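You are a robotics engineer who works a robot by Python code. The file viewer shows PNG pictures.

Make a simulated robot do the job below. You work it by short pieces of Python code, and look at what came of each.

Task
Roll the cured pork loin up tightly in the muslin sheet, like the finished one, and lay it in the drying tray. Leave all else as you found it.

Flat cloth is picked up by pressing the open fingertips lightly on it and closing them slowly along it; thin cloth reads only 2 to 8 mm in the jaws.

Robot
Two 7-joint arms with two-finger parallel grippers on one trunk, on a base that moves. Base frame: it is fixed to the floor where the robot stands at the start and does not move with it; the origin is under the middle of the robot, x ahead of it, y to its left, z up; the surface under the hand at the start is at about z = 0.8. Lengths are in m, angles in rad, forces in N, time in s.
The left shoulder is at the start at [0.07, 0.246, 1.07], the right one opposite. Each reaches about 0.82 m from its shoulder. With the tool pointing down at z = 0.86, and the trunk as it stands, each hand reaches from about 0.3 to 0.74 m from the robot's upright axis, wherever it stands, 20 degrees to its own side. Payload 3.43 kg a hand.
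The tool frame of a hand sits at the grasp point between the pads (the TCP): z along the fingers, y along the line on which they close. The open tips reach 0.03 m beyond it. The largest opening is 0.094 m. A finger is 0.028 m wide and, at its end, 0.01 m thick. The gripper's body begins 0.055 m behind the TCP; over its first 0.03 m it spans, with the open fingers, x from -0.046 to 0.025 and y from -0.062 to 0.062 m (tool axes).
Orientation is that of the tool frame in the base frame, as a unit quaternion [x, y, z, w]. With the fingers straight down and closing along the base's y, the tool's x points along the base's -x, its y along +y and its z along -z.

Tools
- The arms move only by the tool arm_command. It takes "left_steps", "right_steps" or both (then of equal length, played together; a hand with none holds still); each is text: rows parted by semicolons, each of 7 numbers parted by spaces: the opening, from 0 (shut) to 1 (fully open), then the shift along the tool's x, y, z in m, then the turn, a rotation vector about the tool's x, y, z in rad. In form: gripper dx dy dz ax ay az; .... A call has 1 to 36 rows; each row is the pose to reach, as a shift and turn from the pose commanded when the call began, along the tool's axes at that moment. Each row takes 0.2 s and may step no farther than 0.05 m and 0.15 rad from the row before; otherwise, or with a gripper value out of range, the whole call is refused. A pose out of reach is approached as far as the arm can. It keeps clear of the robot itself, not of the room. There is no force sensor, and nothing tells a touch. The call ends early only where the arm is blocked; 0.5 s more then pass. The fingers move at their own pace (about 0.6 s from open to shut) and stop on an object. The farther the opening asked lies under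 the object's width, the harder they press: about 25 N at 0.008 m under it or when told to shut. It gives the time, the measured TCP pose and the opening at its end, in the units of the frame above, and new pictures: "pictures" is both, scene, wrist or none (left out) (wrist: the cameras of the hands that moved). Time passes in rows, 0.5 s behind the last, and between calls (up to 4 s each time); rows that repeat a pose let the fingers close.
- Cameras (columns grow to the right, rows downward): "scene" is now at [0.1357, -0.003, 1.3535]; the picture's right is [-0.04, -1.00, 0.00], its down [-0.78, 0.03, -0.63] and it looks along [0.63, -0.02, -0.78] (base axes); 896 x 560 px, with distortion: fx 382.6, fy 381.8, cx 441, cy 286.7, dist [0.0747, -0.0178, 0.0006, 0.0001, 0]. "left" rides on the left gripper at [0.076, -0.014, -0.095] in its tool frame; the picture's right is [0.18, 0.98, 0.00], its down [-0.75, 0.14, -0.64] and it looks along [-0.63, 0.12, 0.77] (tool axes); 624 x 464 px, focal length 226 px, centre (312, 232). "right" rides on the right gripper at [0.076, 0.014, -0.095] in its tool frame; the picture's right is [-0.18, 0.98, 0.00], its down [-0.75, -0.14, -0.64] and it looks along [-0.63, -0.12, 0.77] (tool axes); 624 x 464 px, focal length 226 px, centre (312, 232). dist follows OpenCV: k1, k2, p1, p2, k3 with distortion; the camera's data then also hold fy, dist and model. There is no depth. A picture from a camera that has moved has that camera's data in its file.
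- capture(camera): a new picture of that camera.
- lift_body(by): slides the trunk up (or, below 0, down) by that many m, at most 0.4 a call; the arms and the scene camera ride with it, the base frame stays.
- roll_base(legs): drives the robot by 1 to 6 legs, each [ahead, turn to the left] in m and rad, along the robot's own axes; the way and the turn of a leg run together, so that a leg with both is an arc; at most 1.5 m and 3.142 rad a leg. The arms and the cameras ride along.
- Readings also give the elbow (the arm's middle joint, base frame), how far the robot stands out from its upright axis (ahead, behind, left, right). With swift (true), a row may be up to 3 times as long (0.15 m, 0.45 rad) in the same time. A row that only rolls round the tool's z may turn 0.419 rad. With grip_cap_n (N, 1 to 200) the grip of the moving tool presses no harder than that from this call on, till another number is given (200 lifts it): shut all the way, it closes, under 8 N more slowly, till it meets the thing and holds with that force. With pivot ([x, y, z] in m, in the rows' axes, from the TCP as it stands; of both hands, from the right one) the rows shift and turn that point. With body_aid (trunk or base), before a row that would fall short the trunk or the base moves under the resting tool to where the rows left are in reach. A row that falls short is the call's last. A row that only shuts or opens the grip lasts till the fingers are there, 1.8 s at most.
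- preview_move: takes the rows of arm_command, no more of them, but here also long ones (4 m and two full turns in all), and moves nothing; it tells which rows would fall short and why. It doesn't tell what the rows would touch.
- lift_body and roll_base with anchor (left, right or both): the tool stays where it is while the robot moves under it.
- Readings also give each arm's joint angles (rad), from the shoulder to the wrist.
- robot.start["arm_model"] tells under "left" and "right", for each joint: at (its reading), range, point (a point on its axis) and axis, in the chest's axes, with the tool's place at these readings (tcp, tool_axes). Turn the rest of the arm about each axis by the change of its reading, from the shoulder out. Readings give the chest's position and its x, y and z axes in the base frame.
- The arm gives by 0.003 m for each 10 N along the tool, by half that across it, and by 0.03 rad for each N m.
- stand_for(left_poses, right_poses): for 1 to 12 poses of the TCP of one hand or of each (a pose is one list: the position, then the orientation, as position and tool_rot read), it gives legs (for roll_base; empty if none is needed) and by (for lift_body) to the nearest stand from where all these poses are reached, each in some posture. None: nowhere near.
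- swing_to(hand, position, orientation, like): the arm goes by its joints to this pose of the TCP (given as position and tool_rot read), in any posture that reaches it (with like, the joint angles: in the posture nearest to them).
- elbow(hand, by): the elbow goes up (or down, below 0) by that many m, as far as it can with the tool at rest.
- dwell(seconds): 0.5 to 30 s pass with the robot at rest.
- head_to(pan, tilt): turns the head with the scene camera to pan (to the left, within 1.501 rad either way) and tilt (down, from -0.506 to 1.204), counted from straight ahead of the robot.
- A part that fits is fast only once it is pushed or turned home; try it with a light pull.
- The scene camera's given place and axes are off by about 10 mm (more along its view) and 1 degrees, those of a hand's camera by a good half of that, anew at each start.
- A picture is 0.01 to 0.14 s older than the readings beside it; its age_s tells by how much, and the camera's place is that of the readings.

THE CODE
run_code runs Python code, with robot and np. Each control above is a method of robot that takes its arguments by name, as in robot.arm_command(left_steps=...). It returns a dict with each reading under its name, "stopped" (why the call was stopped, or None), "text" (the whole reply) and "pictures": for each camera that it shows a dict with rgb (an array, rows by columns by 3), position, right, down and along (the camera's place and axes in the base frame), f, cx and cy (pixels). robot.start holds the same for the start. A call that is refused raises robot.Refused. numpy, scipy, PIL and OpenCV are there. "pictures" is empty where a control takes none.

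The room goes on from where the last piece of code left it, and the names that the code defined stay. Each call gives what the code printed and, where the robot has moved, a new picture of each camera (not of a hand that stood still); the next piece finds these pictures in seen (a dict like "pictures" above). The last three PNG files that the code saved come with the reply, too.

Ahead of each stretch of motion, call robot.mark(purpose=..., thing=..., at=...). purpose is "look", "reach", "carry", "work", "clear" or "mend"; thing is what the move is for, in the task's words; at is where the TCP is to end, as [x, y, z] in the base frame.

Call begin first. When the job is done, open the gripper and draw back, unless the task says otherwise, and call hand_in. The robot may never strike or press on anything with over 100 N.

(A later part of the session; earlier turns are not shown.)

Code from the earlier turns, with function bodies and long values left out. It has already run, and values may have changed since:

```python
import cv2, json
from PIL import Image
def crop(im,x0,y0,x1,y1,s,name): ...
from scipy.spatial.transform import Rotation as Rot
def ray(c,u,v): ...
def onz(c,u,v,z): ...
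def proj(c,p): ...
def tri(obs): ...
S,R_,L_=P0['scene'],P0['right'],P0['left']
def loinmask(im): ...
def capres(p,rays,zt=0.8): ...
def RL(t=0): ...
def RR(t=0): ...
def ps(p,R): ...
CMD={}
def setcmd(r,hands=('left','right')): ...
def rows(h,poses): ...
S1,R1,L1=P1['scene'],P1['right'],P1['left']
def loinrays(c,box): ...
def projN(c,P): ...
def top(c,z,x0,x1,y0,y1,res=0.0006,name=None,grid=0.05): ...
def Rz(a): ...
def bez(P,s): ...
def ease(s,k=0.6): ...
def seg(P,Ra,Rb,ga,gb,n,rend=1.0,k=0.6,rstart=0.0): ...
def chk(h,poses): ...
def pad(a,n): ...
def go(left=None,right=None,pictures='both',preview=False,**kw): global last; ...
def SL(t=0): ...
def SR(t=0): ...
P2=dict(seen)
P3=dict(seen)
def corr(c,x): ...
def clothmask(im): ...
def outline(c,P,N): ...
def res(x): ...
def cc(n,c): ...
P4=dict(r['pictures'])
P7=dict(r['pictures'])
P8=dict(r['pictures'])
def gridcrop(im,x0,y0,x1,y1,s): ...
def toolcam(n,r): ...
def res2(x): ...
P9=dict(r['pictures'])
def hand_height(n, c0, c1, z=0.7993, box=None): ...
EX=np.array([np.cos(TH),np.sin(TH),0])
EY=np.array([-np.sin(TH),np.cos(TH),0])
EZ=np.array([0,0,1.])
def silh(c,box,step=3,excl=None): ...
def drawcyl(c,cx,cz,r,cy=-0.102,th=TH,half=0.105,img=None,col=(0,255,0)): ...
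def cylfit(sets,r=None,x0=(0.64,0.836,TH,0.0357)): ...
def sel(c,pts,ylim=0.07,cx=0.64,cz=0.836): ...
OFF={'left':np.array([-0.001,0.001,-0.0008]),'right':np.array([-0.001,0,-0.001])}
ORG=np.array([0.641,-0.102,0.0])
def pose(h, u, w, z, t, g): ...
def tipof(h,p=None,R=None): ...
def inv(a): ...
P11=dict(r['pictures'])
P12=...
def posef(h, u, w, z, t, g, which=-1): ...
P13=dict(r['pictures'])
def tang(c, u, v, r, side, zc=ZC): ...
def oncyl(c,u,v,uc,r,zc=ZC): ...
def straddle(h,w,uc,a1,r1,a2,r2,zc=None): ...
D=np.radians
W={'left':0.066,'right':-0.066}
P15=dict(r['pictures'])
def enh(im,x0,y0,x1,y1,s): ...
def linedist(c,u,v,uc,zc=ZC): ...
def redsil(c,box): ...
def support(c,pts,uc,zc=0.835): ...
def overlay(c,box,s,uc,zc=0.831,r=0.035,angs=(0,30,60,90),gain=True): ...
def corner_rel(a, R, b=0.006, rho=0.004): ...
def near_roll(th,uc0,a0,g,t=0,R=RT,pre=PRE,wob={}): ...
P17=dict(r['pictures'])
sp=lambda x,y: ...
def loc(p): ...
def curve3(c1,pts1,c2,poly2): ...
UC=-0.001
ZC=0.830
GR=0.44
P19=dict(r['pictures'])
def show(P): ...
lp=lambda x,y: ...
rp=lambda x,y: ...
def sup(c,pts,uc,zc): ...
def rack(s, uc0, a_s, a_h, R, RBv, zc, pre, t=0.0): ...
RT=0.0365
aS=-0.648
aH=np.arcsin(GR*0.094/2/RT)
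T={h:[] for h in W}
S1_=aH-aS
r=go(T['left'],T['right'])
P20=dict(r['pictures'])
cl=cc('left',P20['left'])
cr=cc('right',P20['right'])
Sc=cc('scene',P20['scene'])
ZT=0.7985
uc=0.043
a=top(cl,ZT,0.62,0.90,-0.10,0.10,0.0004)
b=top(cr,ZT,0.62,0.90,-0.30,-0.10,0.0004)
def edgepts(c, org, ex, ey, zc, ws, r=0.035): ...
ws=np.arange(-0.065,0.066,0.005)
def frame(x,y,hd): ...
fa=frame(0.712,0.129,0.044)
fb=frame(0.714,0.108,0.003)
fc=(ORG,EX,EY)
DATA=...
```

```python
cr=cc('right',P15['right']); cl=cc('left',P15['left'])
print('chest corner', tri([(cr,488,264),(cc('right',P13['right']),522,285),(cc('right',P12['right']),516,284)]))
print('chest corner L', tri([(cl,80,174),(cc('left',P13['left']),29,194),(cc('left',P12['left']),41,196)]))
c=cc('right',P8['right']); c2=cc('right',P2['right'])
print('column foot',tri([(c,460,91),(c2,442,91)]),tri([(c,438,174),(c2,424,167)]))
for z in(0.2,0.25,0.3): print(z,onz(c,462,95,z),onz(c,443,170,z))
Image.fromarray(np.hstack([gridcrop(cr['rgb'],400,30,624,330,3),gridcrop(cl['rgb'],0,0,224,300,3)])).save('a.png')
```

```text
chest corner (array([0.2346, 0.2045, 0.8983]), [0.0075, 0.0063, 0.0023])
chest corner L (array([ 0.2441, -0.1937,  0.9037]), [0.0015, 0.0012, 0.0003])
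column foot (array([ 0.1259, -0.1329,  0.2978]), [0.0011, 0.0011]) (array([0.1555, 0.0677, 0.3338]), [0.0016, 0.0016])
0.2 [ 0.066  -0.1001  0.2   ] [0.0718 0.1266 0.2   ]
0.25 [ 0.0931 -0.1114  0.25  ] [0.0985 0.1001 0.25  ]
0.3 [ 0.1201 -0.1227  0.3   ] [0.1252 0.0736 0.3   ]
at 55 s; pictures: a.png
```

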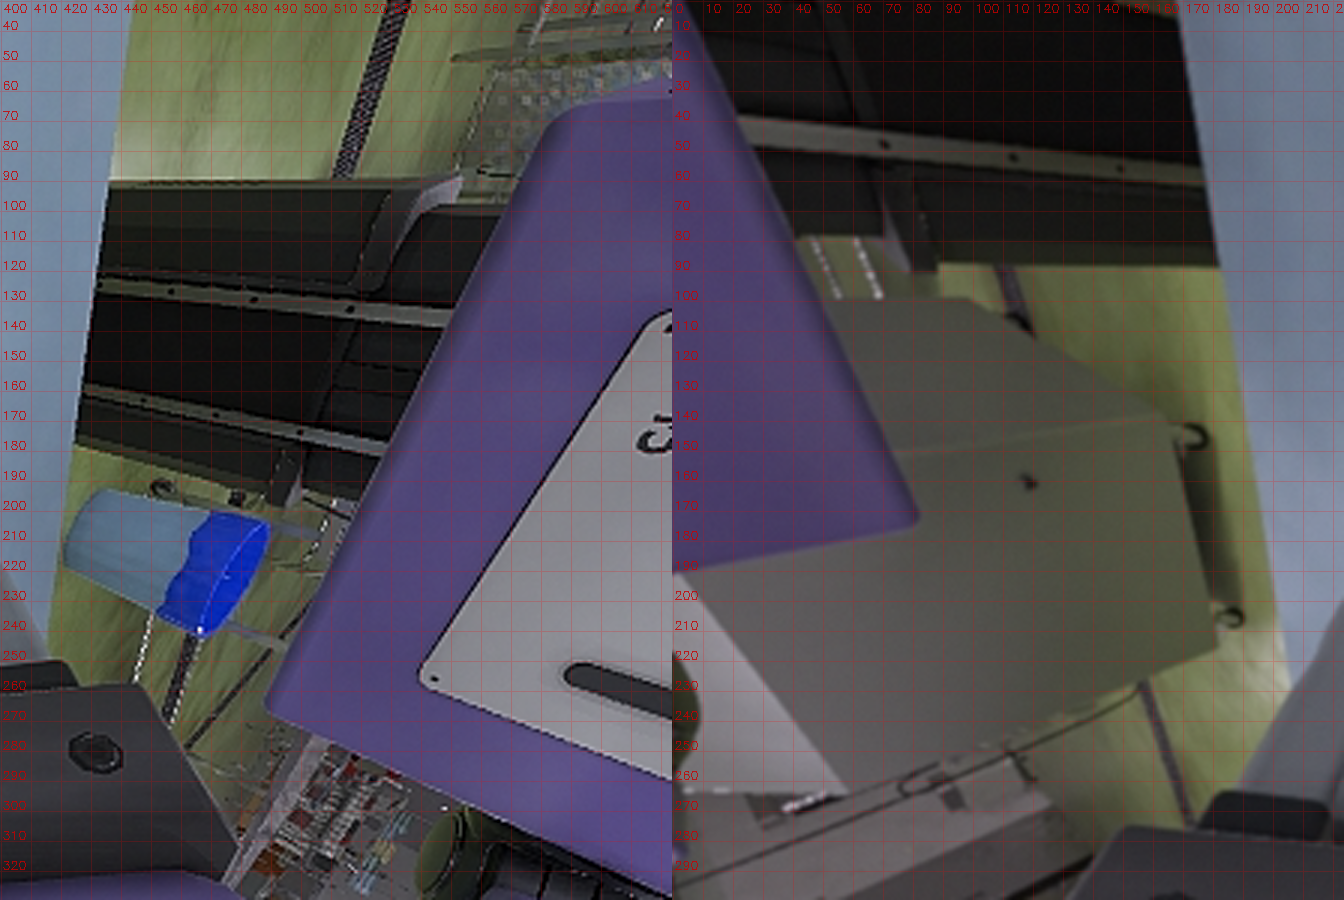

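```python
T={h:[pose(h,u,W[h],z,t,GR) for u,z,t in((0.044,0.864,0),(0.043,0.875,-0.08),(0.04,0.885,-0.2),(0.035,0.891,-0.3))] for h in W}
robot.mark(purpose="reach",thing="muslin sheet",at=[0.78,-0.04,0.92])
r=go(T['left'],T['right'],pictures='none'); before={h:(np.array(r[h+'_position']),Rot.from_quat(r[h+'_tool_rot'])) for h in W}; b0=r['robot x, y, heading']
r=robot.roll_base(legs=[[0.10,0.0]]); last=r; print(r['text']); b1=r['robot x, y, heading']
dR=Rz(b1[2]-b0[2])
for h in W:
    p,R=CMD[h]; CMD[h]=(np.array([b1[0],b1[1],0])+dR.apply(p-[b0[0],b0[1],0]),dR*R); print(h,np.array(r[h+'_position'])-CMD[h][0],(Rot.from_quat(r[h+'_tool_rot'])*CMD[h][1].inv()).as_rotvec())
```

```text
left t 56.1 pos [0.6836, -0.0345, 0.921] err [-0.0005  0.0014  0.0005] roterr [-0.0026  0.001  -0.0056] gap 0.0411 q [2.084, 0.019, 0.813, 1.143, 0.012, -1.716, -0.236]
right t 56.1 pos [0.6857, -0.1658, 0.9197] err [-0.0019  0.001  -0.001 ] roterr [ 0.0006  0.001  -0.0032] gap 0.0413 q [1.99, 0.323, 1.002, 1.253, -0.255, -1.908, -0.339]
time: 57.9
left_position: [0.7829, -0.0426, 0.9193]
left_tool_rot: [0.692, 0.706, -0.107, -0.104]
left_finger_gap: 0.0411
left_joint angles: [2.082, 0.017, 0.812, 1.141, 0.012, -1.717, -0.236]
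left_elbow: [0.612, 0.1884, 1.195]
right_position: [0.7849, -0.1753, 0.9211]
right_tool_rot: [0.707, -0.691, -0.105, 0.107]
right_finger_gap: 0.0413
right_joint angles: [1.99, 0.323, 1.002, 1.251, -0.255, -1.908, -0.339]
right_elbow: [0.5684, -0.3542, 1.1675]
trunk travel left (down, up): [-0.649, 0.191]
robot x, y, heading: [0.2648, -0.0174, -0.089]
stands out: [0.649, 0.272, 0.314, 0.395]
chest position: [0.2592, -0.0146, 1.0691]
chest axes: [[0.9966, -0.0824, 0.0007], [0.0824, 0.9966, 0.0002], [-0.0007, -0.0001, 1.0]]
head pan, tilt: [-0.035, 0.89]
left [-0.0043  0.0093 -0.0012] [-0.0012 -0.0004 -0.0018]
right [-0.0052  0.0075  0.0004] [0.0006 0.001  0.0008]
at 58 s; pictures: scene, right, left
```

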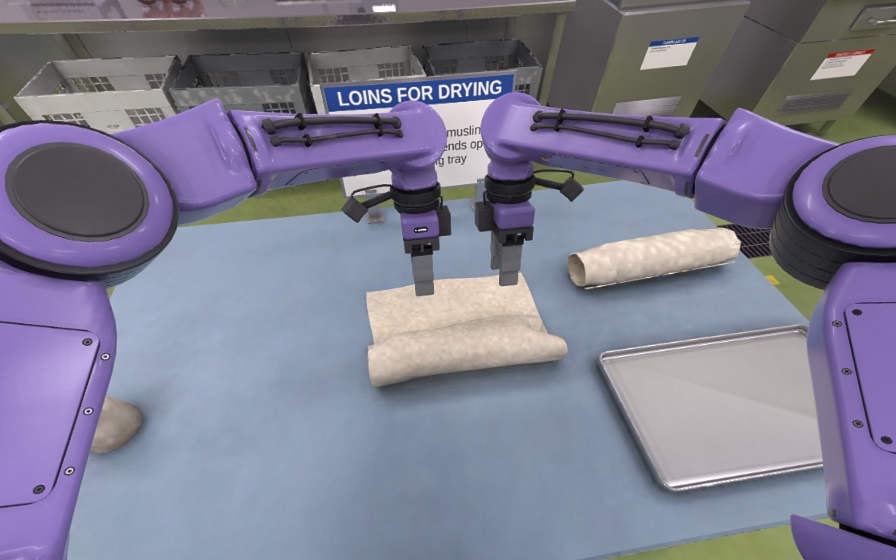

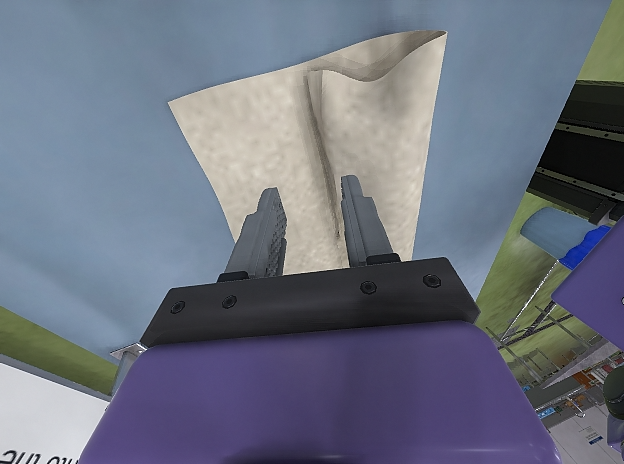

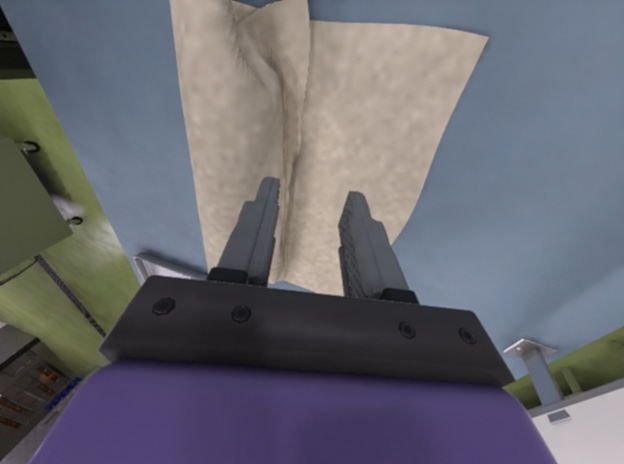

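```python
P21=dict(seen)
for h in W:
    e=pose(h,0.035,W[h],0.891,-0.3,GR); CMD[h]=(e[1]+np.array([0.0994,-0.0085,0]),e[2]); print(h,np.array(last[h+'_position'])-CMD[h][0],tipof(h))
cl=cc('left',P21['left']); cr=cc('right',P21['right']); Sc=cc('scene',P21['scene'])
print('FL',loc(onz(cl,489,37,ZT)),loc(onz(Sc,366.5,293,ZT)),'FR',loc(onz(cr,167,101,ZT)),loc(onz(Sc,525,273,ZT)))
crop(Sc['rgb'],350,255,580,400,5.5,'a.png')
Image.fromarray(np.hstack([enh(cl['rgb'],160,0,340,290,4),enh(cr['rgb'],280,10,460,300,4)])).save('b.png')
sp=lambda x,y:(350+(x+0.5)/5.5-0.5,255+(y+0.5)/5.5-0.5)
```

```text
left [-0.0006  0.0018 -0.0012] [0.1341 0.0549 0.891 ]
right [-0.0021  0.      0.0004] [ 0.1341 -0.0771  0.891 ]
FL [0.2073 0.1563 0.7985] [0.2066 0.1553 0.7985] FR [ 0.2125 -0.1448  0.7985] [ 0.2105 -0.1535  0.7985]
at 58 s; pictures: a.png, b.png
```

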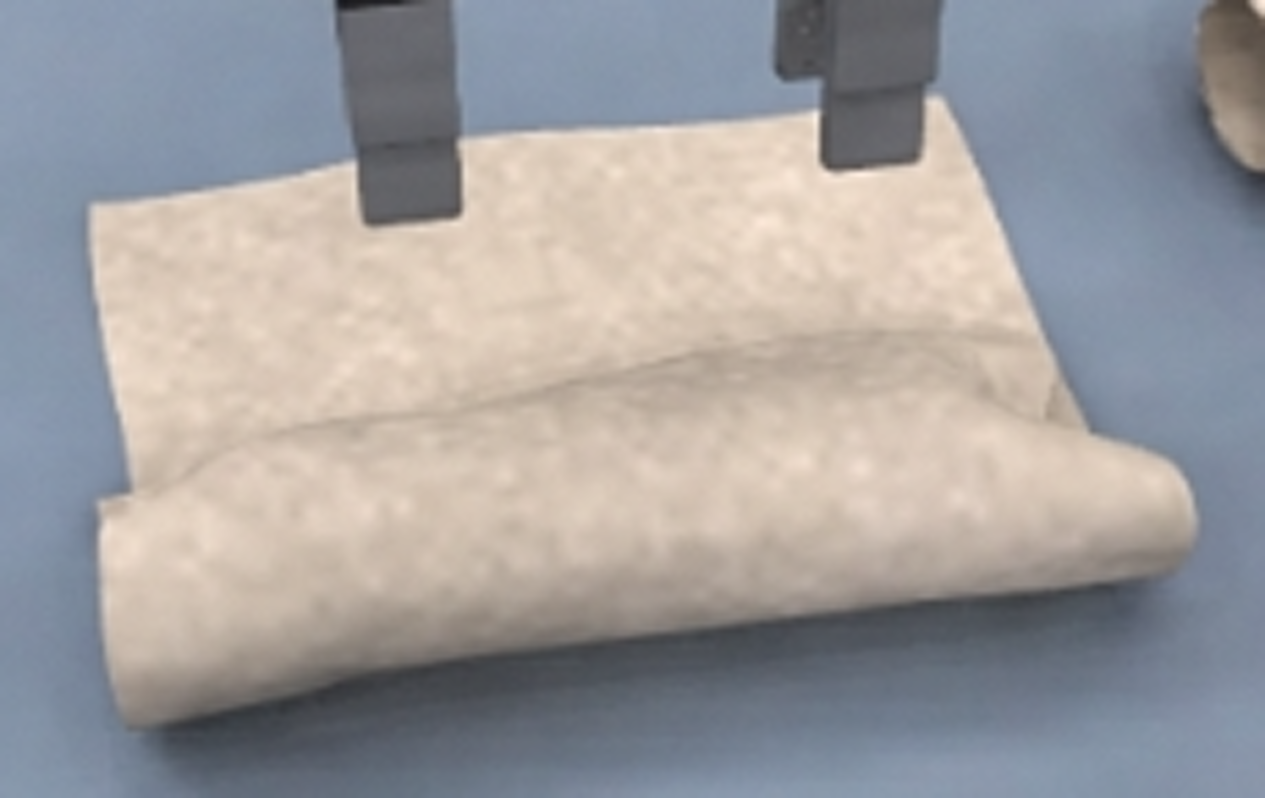

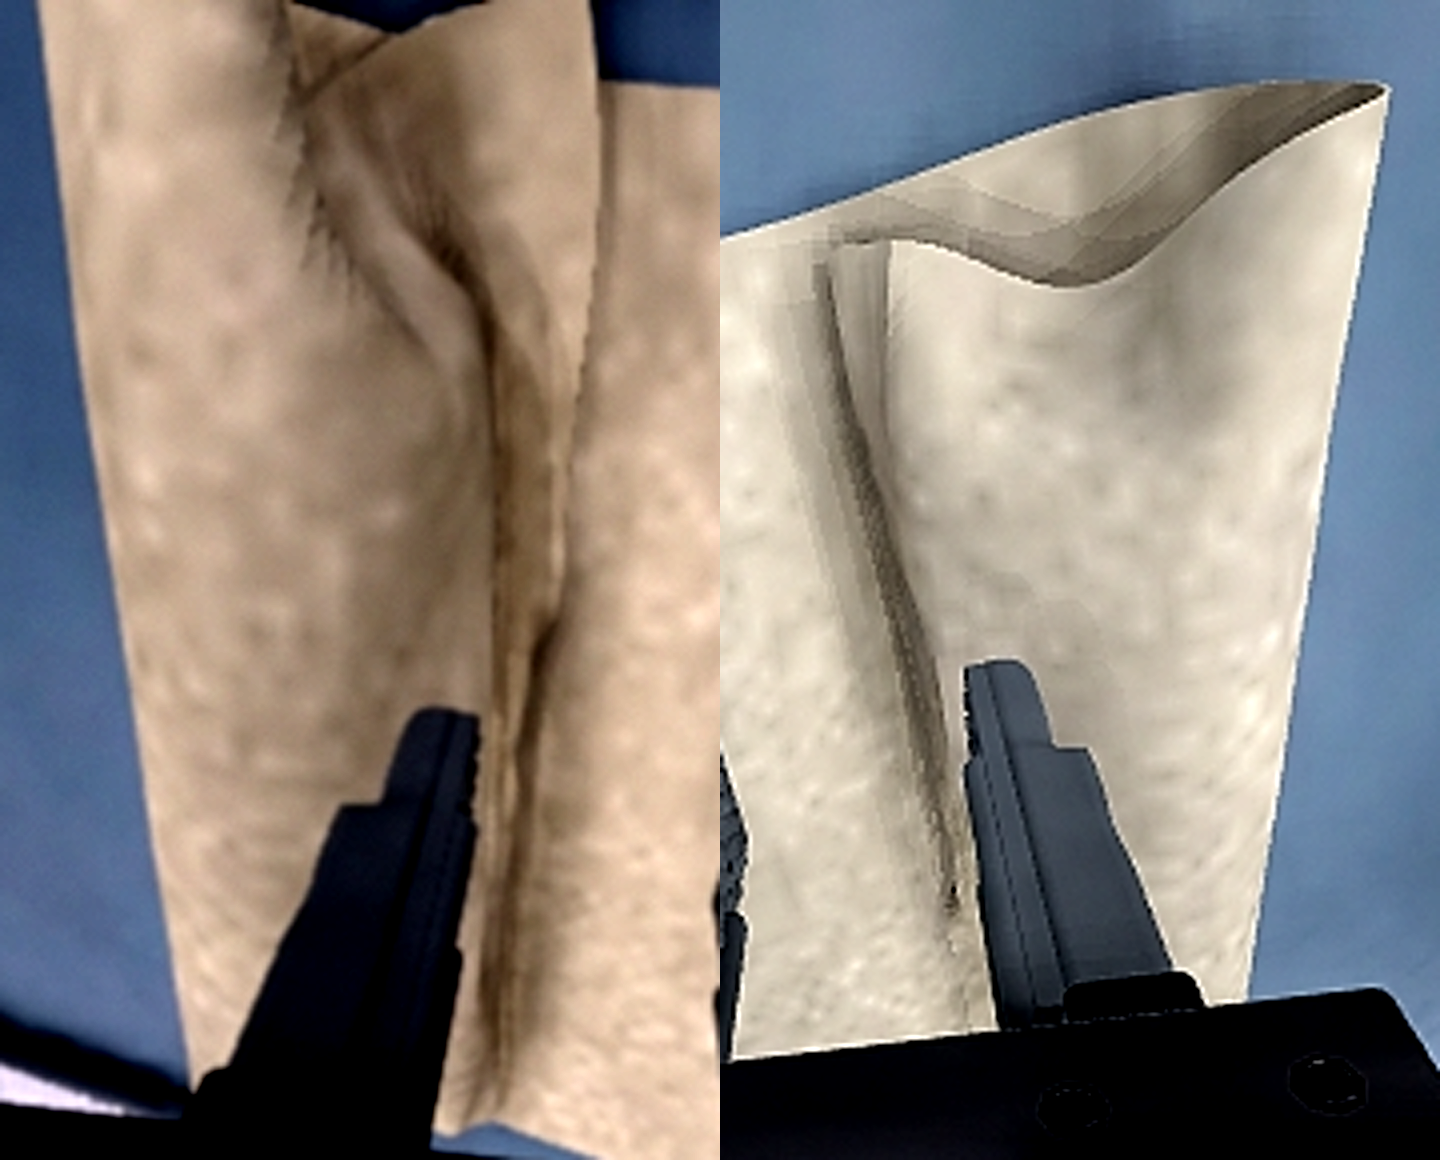

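```python
lp=lambda x,y:(160+(x+0.5)/4-0.5,(y+0.5)/4-0.5); rp=lambda x,y:(280+(x-720+0.5)/4-0.5,10+(y+0.5)/4-0.5)
uc=0.04
print('L near',sup(cl,[lp(112,520),lp(150,780),lp(185,1050)],uc,ZC),'far',sup(cl,[lp(492,450),lp(493,650),lp(493,800)],uc,ZC))
print('R near',sup(cr,[rp(1315,540),rp(1283,750),rp(1252,980)],uc,ZC),'far',sup(cr,[rp(888,420),rp(905,560),rp(940,700),rp(960,850)],uc,ZC))
print('S near',sup(Sc,[sp(380,675),sp(550,649),sp(700,630),sp(850,610)],uc,ZC),'far',sup(Sc,[sp(300,428),sp(430,413),sp(570,383),sp(700,350),sp(850,330),sp(950,330)],uc,ZC))
for z in(0.80,0.81):
    print(z,'L edge',[loc(onz(cl,*lp(x,y),z))[:2] for x,y in((597,100),(585,350),(562,600),(528,700),(515,820))])
    print(z,'R fold',[loc(onz(cr,*rp(x,y),z))[:2] for x,y in((830,260),(860,420),(905,570),(945,750),(955,900))])
```

```text
L near ['-47:35.0@0.06', '-47:35.8@0.00', '-47:38.3@-0.10'] far ['111:42.0@0.08', '110:46.4@0.04', '109:50.5@-0.00']
R near ['-49:36.9@-0.07', '-49:36.3@-0.01', '-49:36.4@0.07'] far ['106:56.7@-0.11', '106:57.5@-0.08', '107:53.7@-0.04', '107:53.8@0.01']
S near ['-116:30.6@0.08', '-116:30.0@0.03', '-116:30.5@-0.01', '-116:30.7@-0.06'] far ['57:40.7@0.09', '57:40.2@0.06', '56:43.6@0.01', '56:48.4@-0.02', '56:48.8@-0.07', '56:45.2@-0.10']
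0.8 L edge [array([0.0875, 0.1433]), array([0.0918, 0.1047]), array([0.0948, 0.0525]), array([0.0895, 0.0242]), array([ 0.0904, -0.0137])]
0.8 R fold [array([ 0.0979, -0.1389]), array([ 0.097 , -0.1073]), array([ 0.0915, -0.0698]), array([ 0.0874, -0.0133]), array([0.0911, 0.0453])]
0.81 L edge [array([0.0909, 0.1428]), array([0.095, 0.106]), array([0.0978, 0.0562]), array([0.0927, 0.0292]), array([ 0.0936, -0.0069])]
0.81 R fold [array([ 0.1005, -0.1397]), array([ 0.0997, -0.1095]), array([ 0.0944, -0.0736]), array([ 0.0905, -0.0196]), array([0.094 , 0.0364])]
at 58 s; pictures: none, as the robot has not moved
```

```python
key=[(0.133,-0.012,0.872,-0.26,0.2),(0.130,-0.016,0.850,-0.22,0),(0.124,-0.019,0.830,-0.2,0),(0.116,-0.02,0.817,-0.22,0),(0.106,-0.02,0.809,-0.29,0),(0.097,-0.02,0.806,-0.37,0),(0.090,-0.019,0.8055,-0.44,0),(0.086,-0.014,0.8055,-0.5,0),(0.0855,0.0,0.8055,-0.5,0),(0.0855,0.015,0.8055,-0.5,0),(0.0855,0.025,0.8055,-0.5,0)]
T={h:[pose(h,u,W[h]*0.96+dw,z,t,g) for u,dw,z,t,g in key] for h in W}
go(T['left'],T['right'],preview=True)
robot.mark(purpose="work",thing="muslin sheet",at=[float(x) for x in T['left'][-1][1]])
r=go(T['left'],T['right']); P22=dict(r['pictures'])
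def show(P):
    crop(P['scene']['rgb'],350,255,580,400,5.5,'a.png')
    Image.fromarray(np.hstack([enh(P['left']['rgb'],110,0,440,300,2.1),enh(P['right']['rgb'],185,0,515,300,2.1)])).save('b.png')
show(P22)
```

```text
[(11, np.float64(0.0225), 0.08), (11, np.float64(0.0225), 0.08)]
every row is in reach
left t 60.7 pos [0.7388, -0.0098, 0.8315] err [-0.0008  0.0023 -0.0011] roterr [-0.0047  0.0016 -0.0044] gap 0.0001 q [1.951, 0.093, 0.75, 1.274, 0.01, -1.625, -0.319]
right t 60.7 pos [0.741, -0.1382, 0.8337] err [-0.0018 -0.0004  0.0009] roterr [-0.0026 -0.0025 -0.002 ] gap 0.0 q [1.833, 0.22, 0.941, 1.244, -0.195, -1.855, -0.326]
at 61 s; pictures: scene, right, left, a.png, b.png
```

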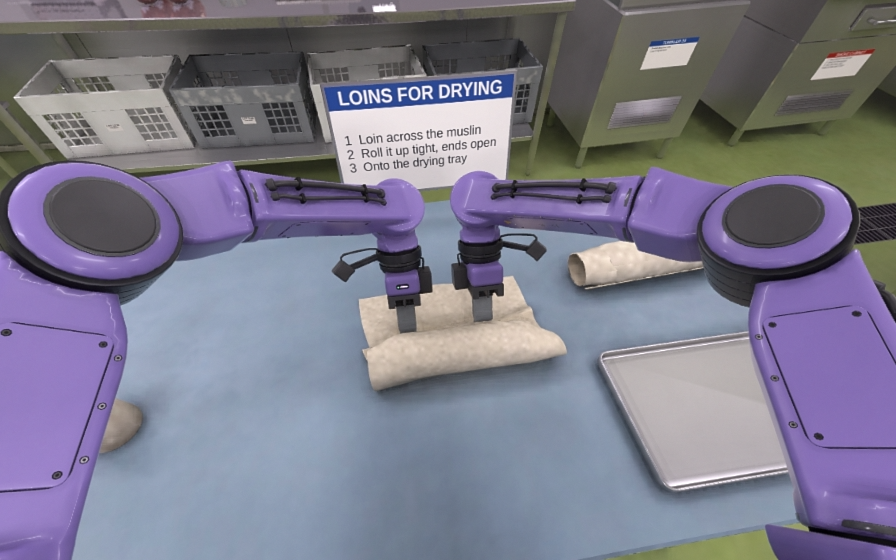

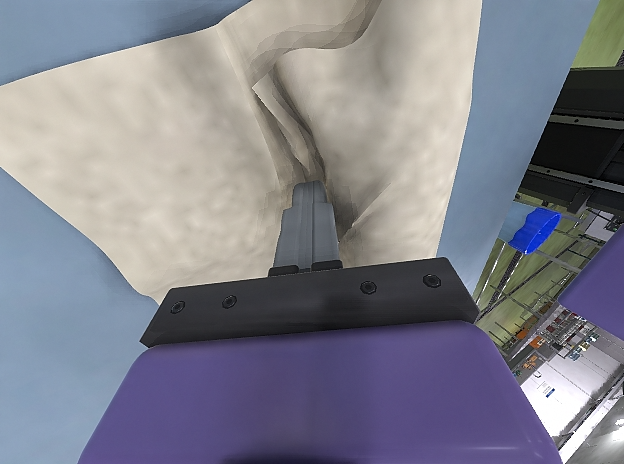

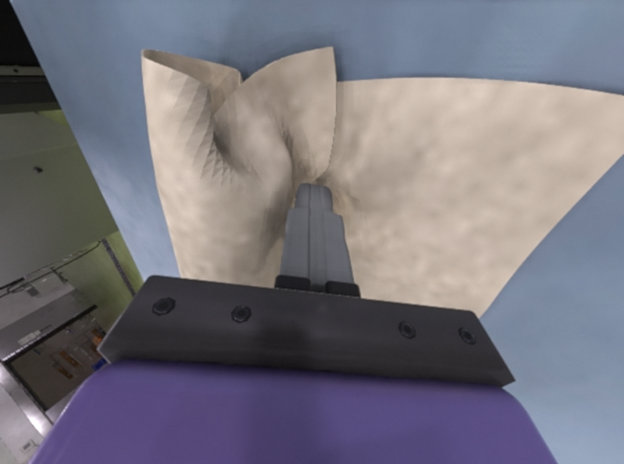

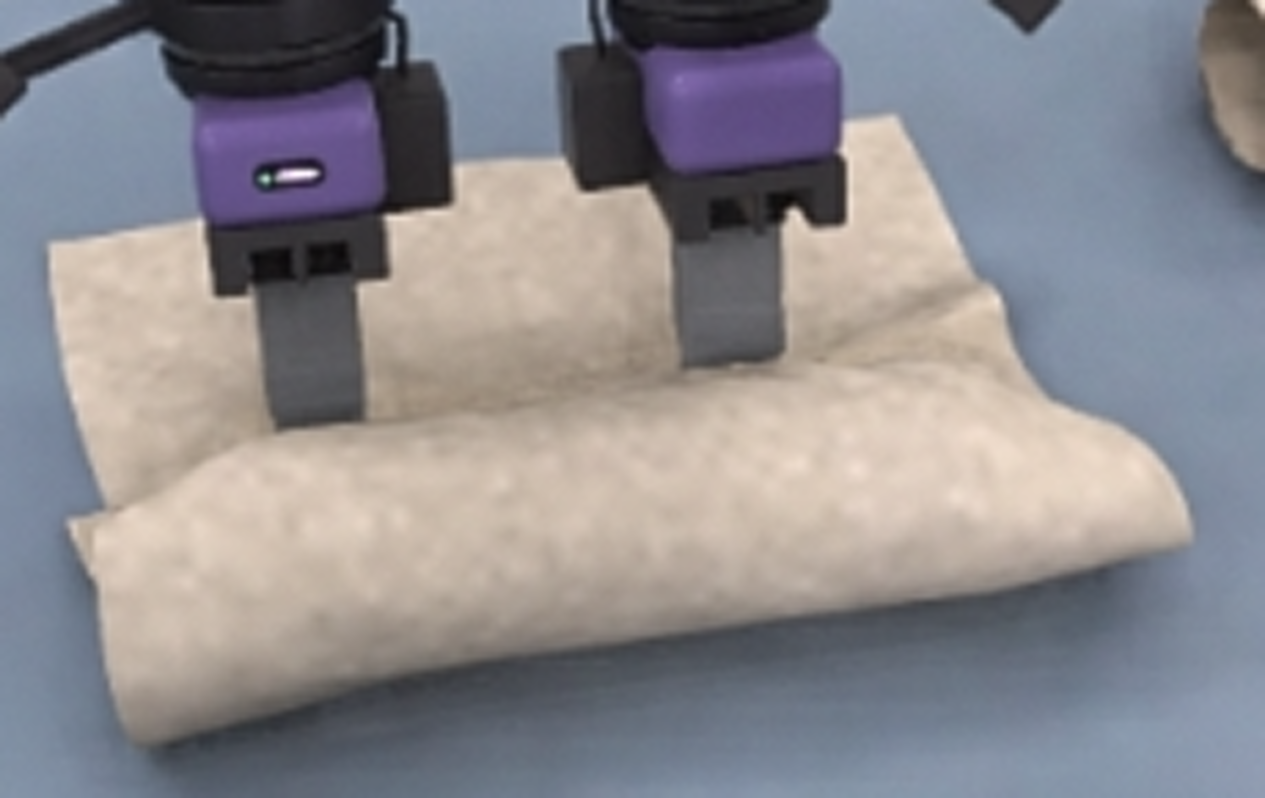

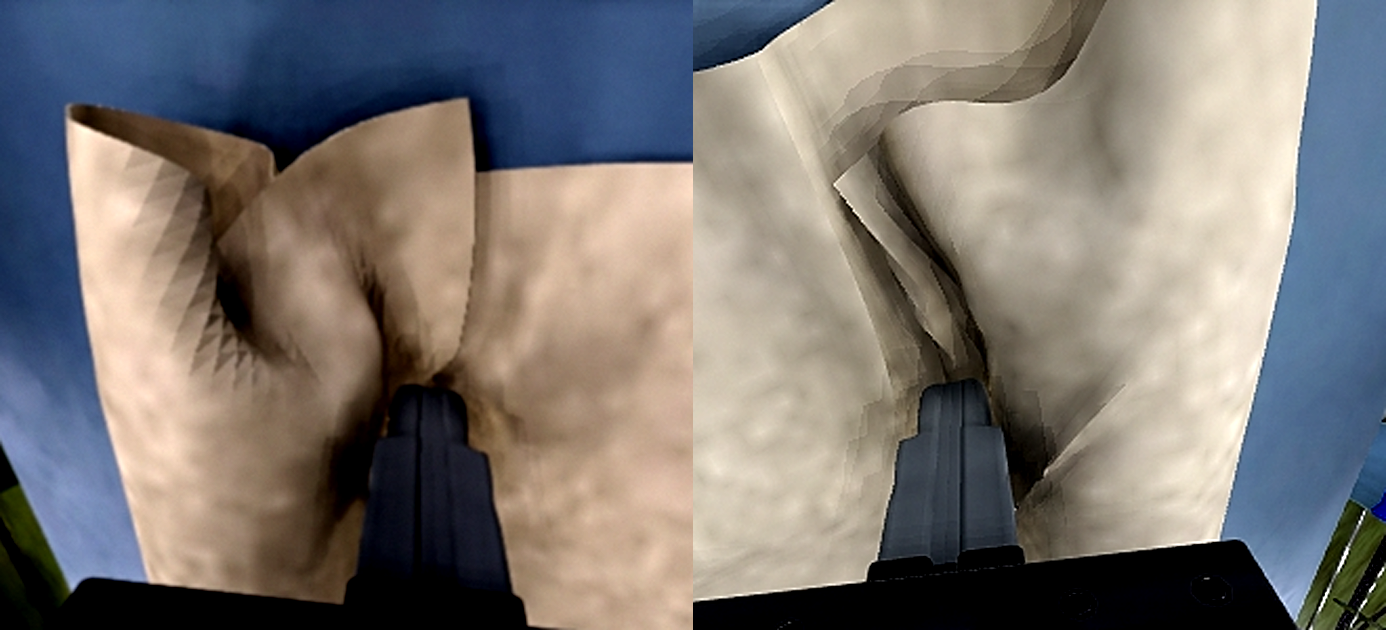

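```python
cl=cc('left',P22['left']); cr=cc('right',P22['right']); Sc=cc('scene',P22['scene'])
print('FL',loc(onz(Sc,*sp(49,243),ZT)),'FR',loc(onz(Sc,*sp(897,116),ZT)), 'before',loc(onz(Sc,*sp(89,205),ZT)),loc(onz(Sc,*sp(943,97),ZT)))
lp=lambda x,y:(110+(x+0.5)/2.1-0.5,(y+0.5)/2.1-0.5); rp=lambda x,y:(185+(x-693+0.5)/2.1-0.5,(y+0.5)/2.1-0.5)
uc=0.04
print('L near',sup(cl,[lp(97,410),lp(123,500),lp(145,575)],uc,ZC))
print('R near',sup(cr,[rp(1277,320),rp(1250,420),rp(1224,530)],uc,ZC))
print('S near',sup(Sc,[sp(380,681),sp(550,651),sp(700,630),sp(850,610),sp(980,595)],uc,ZC),'far',sup(Sc,[sp(260,437),sp(400,421),sp(570,393),sp(660,376),sp(800,364),sp(930,361)],uc,ZC))
Image.fromarray(np.hstack([top(cc('scene',P21['scene']),0.80,0.62,0.90,-0.3,0.1,0.0006),top(Sc,0.80,0.62,0.90,-0.3,0.1,0.0006)])).save('a.png')
Image.fromarray(np.hstack([top(cl,0.80,0.62,0.90,-0.10,0.10,0.0004)[:700],top(cr,0.80,0.62,0.90,-0.30,-0.10,0.0004)[:700]])).save('b.png')
```

```text
FL [0.195  0.1701 0.7985] FR [ 0.2072 -0.1276  0.7985] before [0.2095 0.1564 0.7985] [ 0.2135 -0.1462  0.7985]
L near ['-27:36.8@0.09', '-27:37.0@0.06', '-27:37.1@0.03']
R near ['-31:38.1@-0.06', '-31:37.3@-0.04', '-31:37.2@0.01']
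S near ['-115:31.9@0.08', '-116:30.3@0.03', '-116:30.3@-0.01', '-116:30.4@-0.06', '-116:31.1@-0.09'] far ['57:39.8@0.10', '57:39.2@0.06', '57:40.9@0.01', '56:42.5@-0.01', '57:40.9@-0.05', '57:37.0@-0.09']
at 61 s; pictures: a.png, b.png
```

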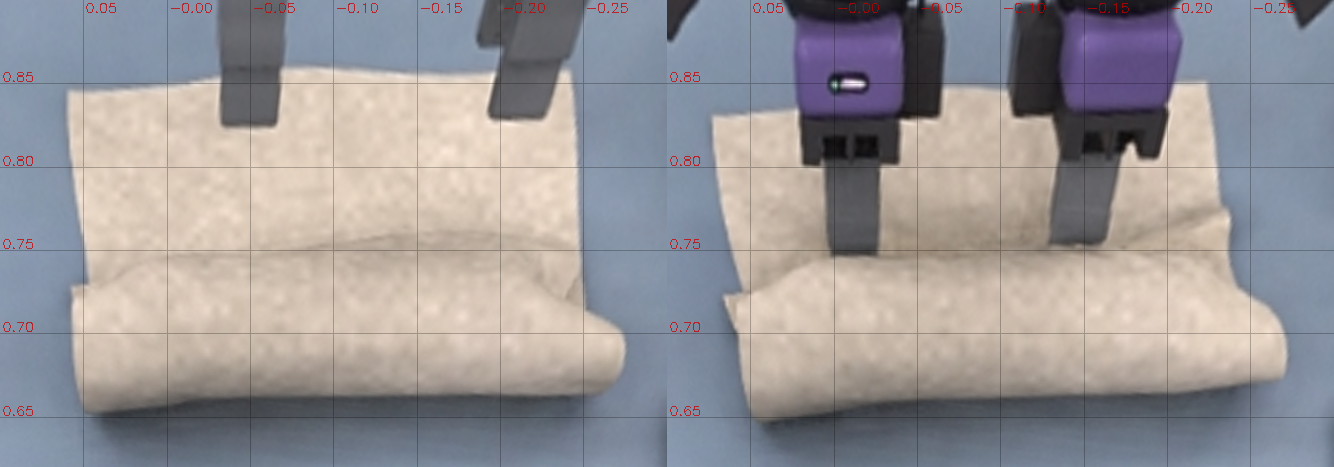

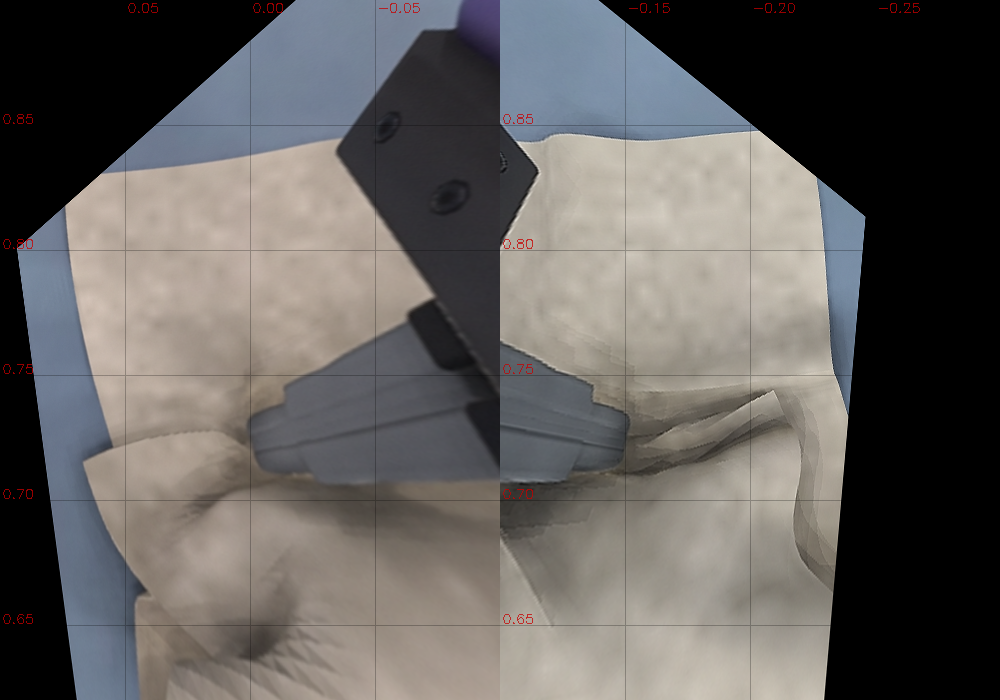

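```python
UC=0.044; ZC=0.833; RT=0.0365; aH=D(31); GR=2*RT*np.sin(aH)/0.094; aS=-0.52
st=rack(0,UC,aS,aH,RT,0.0365,ZC,-0.010); us,_,zs=tipof('left',st['left'][1]+OFF['left'],st['left'][2]); print(GR,us,zs)
key=[(0.0865,0.014,0.8055,-0.5,0),(0.0885,0.003,0.8058,-0.5,0),(0.092,0.0,0.812,-0.48,0),(0.100,0,0.83,-0.4,0),(0.104,0,0.855,-0.3,0),(0.096,0,0.878,-0.2,0.1),(0.072,0,0.892,-0.1,0.25),(0.04,0,0.894,-0.03,GR),(0.016,0,0.888,0,GR),(us,0,zs,0,GR)]
T={h:[pose(h,u,W[h]*(0.96 if i<5 else 1)+dw,z,t,g) for i,(u,dw,z,t,g) in enumerate(key)] for h in W}
print(chk('left',T['left']))
robot.mark(purpose="work",thing="cured pork loin in the muslin",at=[float(x) for x in T['left'][-1][1]])
r=go(T['left'],T['right']); P23=dict(r['pictures'])
def show(P):
    crop(P['scene']['rgb'],350,255,580,400,5.5,'a.png')
    Image.fromarray(np.hstack([enh(P['left']['rgb'],200,0,530,300,2.1),enh(P['right']['rgb'],95,0,425,300,2.1)])).save('b.png')
show(P23)
```

```text
0.3999763773237654 0.006442181406655338 0.8774377384138
(10, np.float64(0.0342), 0.1)
left t 63.2 pos [0.6467, -0.0366, 0.9064] err [-0.      0.0003 -0.0018] roterr [-0.0028 -0.     -0.0034] gap 0.0373 q [2.51, 0.094, 0.819, 1.972, -0.396, -1.03, -0.042]
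right t 63.2 pos [0.6506, -0.1686, 0.9086] err [ 0.0004 -0.0008  0.0002] roterr [-0.0014 -0.0014 -0.0062] gap 0.0376 q [2.276, 0.668, 0.946, 2.135, -0.764, -1.407, -0.061]
at 63 s; pictures: scene, right, left, a.png, b.png
```

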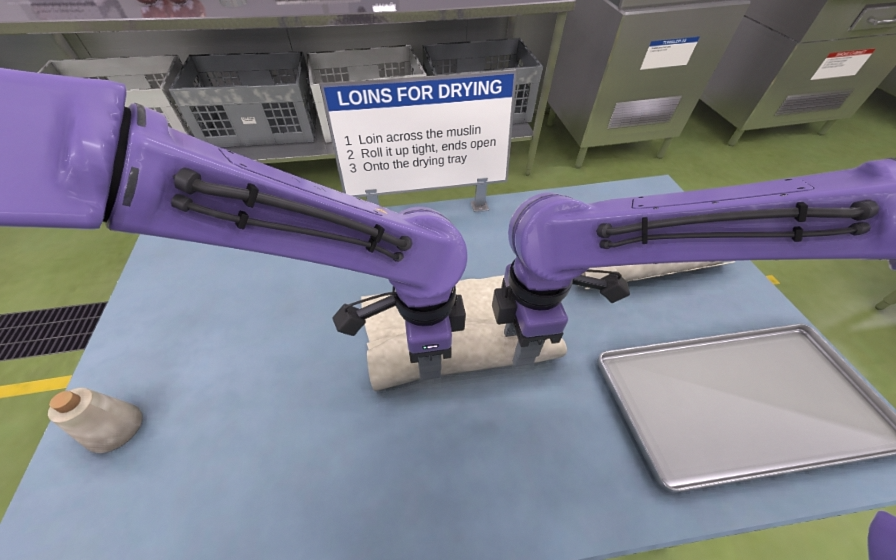

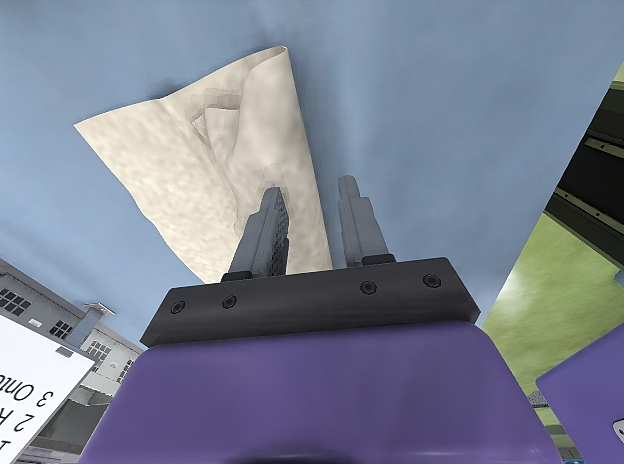

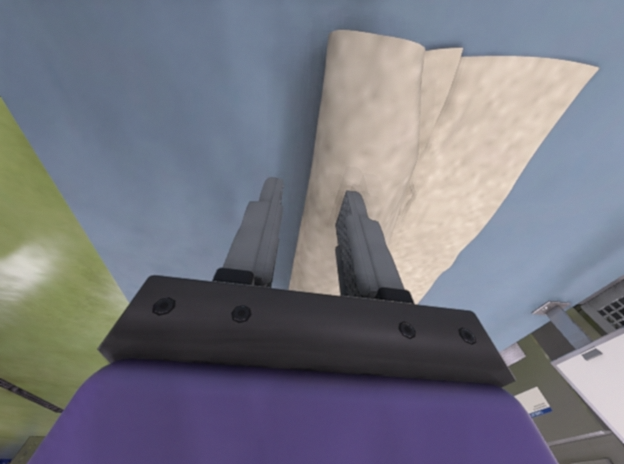

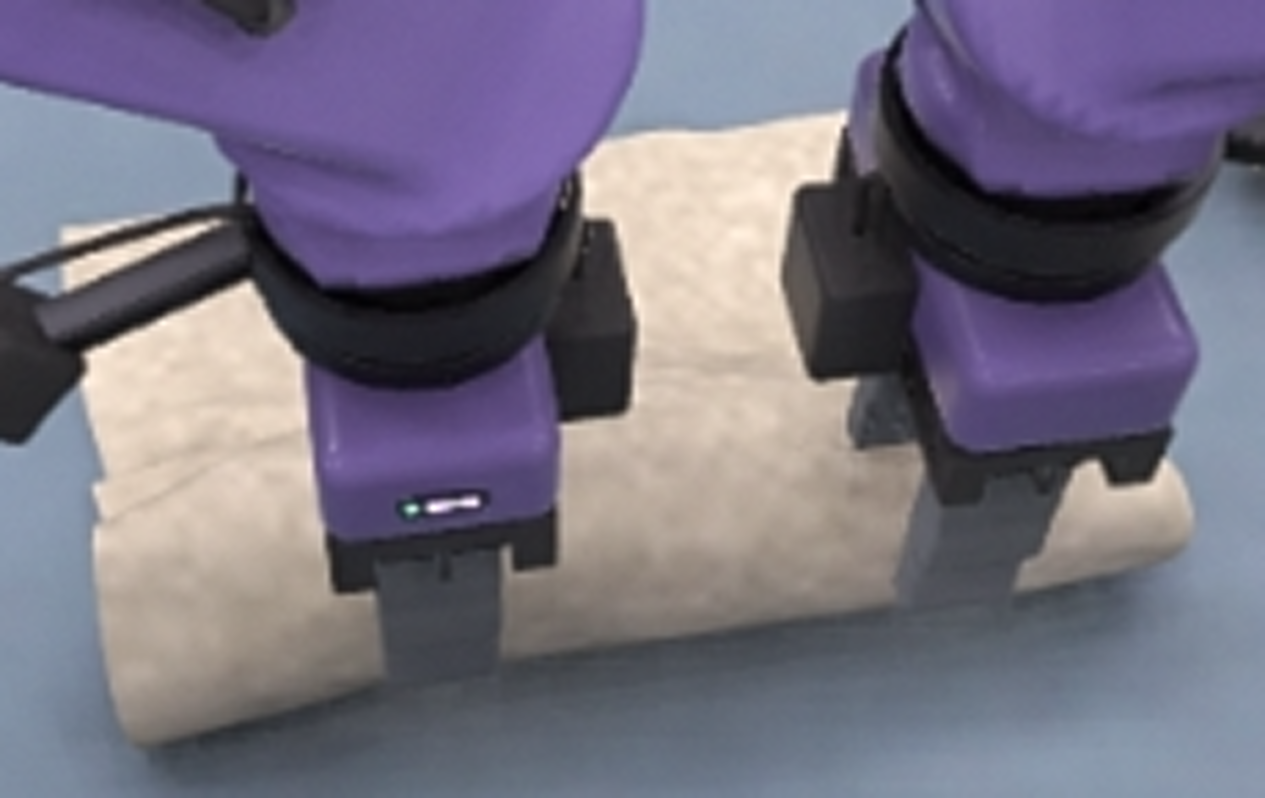

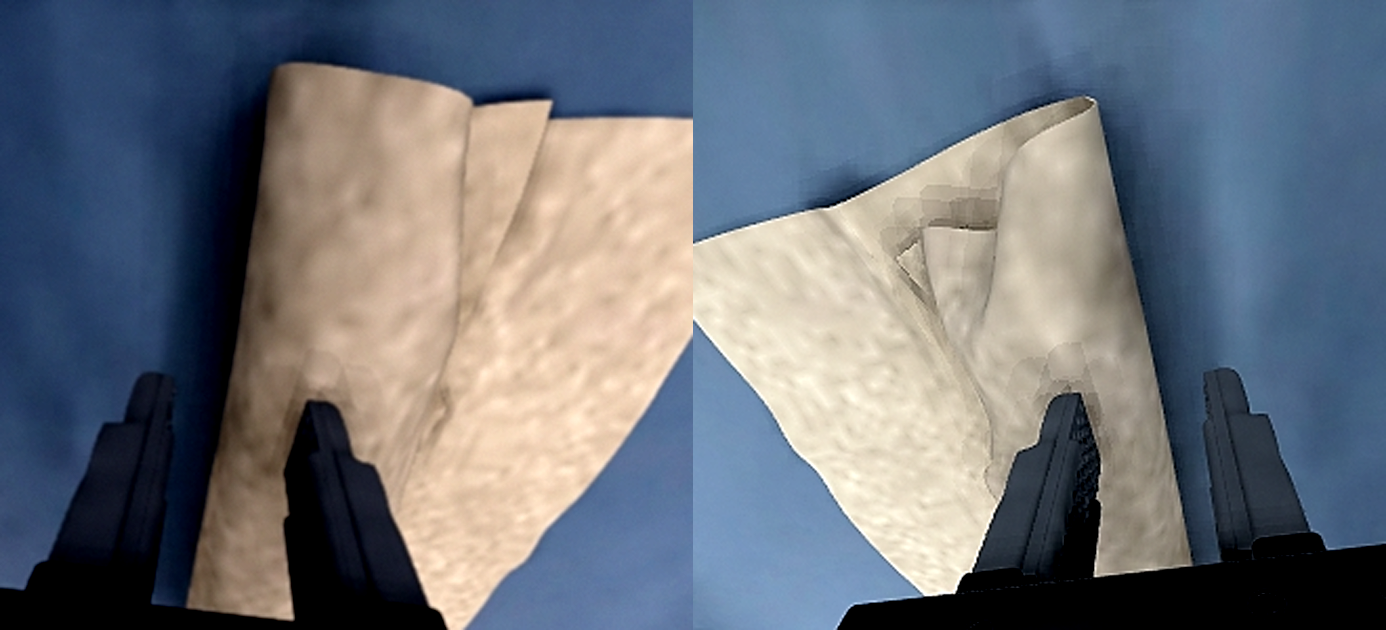

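```python
cl=cc('left',P23['left']); cr=cc('right',P23['right']); Sc=cc('scene',P23['scene'])
lp=lambda x,y:(200+(x+0.5)/2.1-0.5,(y+0.5)/2.1-0.5); rp=lambda x,y:(95+(x-693+0.5)/2.1-0.5,(y+0.5)/2.1-0.5)
print('FL',loc(onz(cl,599,68,ZT)),'FR',loc(onz(cr,74,125,ZT)))
print('L near',sup(cl,[lp(234,350),lp(212,470),lp(188,600)],UC,ZC),'far',sup(cl,[lp(455,345),lp(435,400),lp(408,470)],UC,ZC))
print('R near',sup(cr,[rp(1146,350),rp(1170,460),rp(1191,560)],UC,ZC),'far',sup(cr,[rp(975,375),rp(990,420),rp(986,470)],UC,ZC))
print('S near',sup(Sc,[sp(550,654),sp(700,634),sp(850,613)],UC,ZC))
Image.fromarray(np.hstack([top(cl,0.80,0.62,0.90,-0.10,0.10,0.0004)[:700],top(cr,0.80,0.62,0.90,-0.30,-0.10,0.0004)[:700]])).save('b.png')
```

```text
FL [0.2026 0.1665 0.7985] FR [ 0.2096 -0.134   0.7985]
L near ['-94:36.7@0.07', '-94:36.4@0.01', '-94:35.9@-0.09'] far ['61:37.7@0.09', '60:39.9@0.07', '59:42.8@0.04']
R near ['-95:35.5@-0.07', '-95:36.4@-0.02', '-94:37.0@0.05'] far ['63:31.3@-0.08', '63:33.2@-0.06', '60:43.3@-0.04']
S near ['-116:36.1@0.03', '-116:36.3@-0.01', '-116:36.2@-0.06']
at 63 s; pictures: b.png
```

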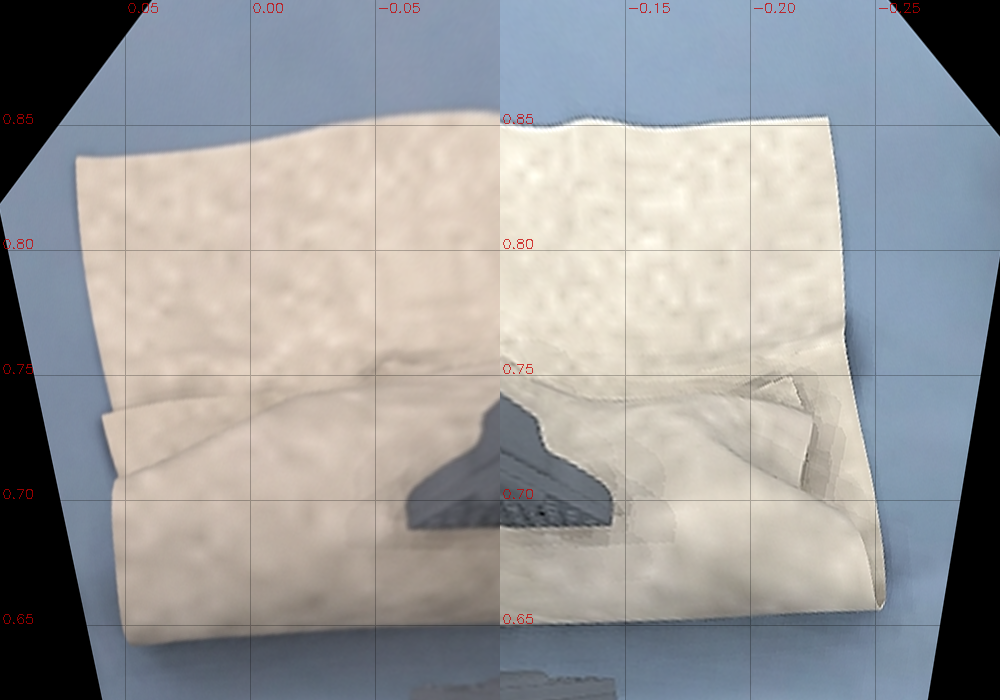

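```python
def stroke(uc,aS,aH,aE,R,RBv,zc,pre,n):
    T={h:[] for h in W}
    for p in(-0.003,pre):
        q=rack(0,uc,aS,aH,R,RBv,zc,p)
        for h in W: T[h].append(q[h])
    St=2*aH-aS+aE
    for i in range(1,n+1):
        q=rack(St*ease(i/n,0.3),uc,aS,aH,R,RBv,zc,pre)
        for h in W: T[h].append(q[h])
    return T,uc+RBv*St
T,uend=stroke(UC,aS,aH,0.78,RT,0.0365,ZC,0.0035,18); print(uend,chk('left',T['left']))
go(T['left'],T['right'],preview=True)
robot.mark(purpose="work",thing="cured pork loin in the muslin",at=[float(x) for x in T['left'][-1][1]])
r=go(T['left'],T['right']); P24=dict(r['pictures'])
def show(P,y0=235):
    crop(P['scene']['rgb'],350,y0,580,y0+145,5.5,'a.png')
    Image.fromarray(np.hstack([enh(P['left']['rgb'],130,0,460,300,2.1),enh(P['right']['rgb'],165,0,495,300,2.1)])).save('b.png')
show(P24)
```

```text
0.13094680097263167 (20, np.float64(0.0109), 0)
[(20, np.float64(0.0109), 0), (20, np.float64(0.0109), 0)]
every row is in reach
left t 67.8 pos [0.8148, -0.0302, 0.8968] err [-0.0025  0.0022  0.0061] roterr [-0.0056 -0.0057 -0.0048] gap 0.0366 q [2.159, 0.037, 0.733, 1.311, -0.328, -1.306, -0.309]
right t 67.8 pos [0.817, -0.1622, 0.8964] err [-0.0037  0.0012  0.0055] roterr [-0.0015  0.0042 -0.0034] gap 0.0382 q [1.972, 0.356, 1.025, 1.363, -0.648, -1.543, -0.389]
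at 68 s; pictures: scene, right, left, a.png, b.png
```

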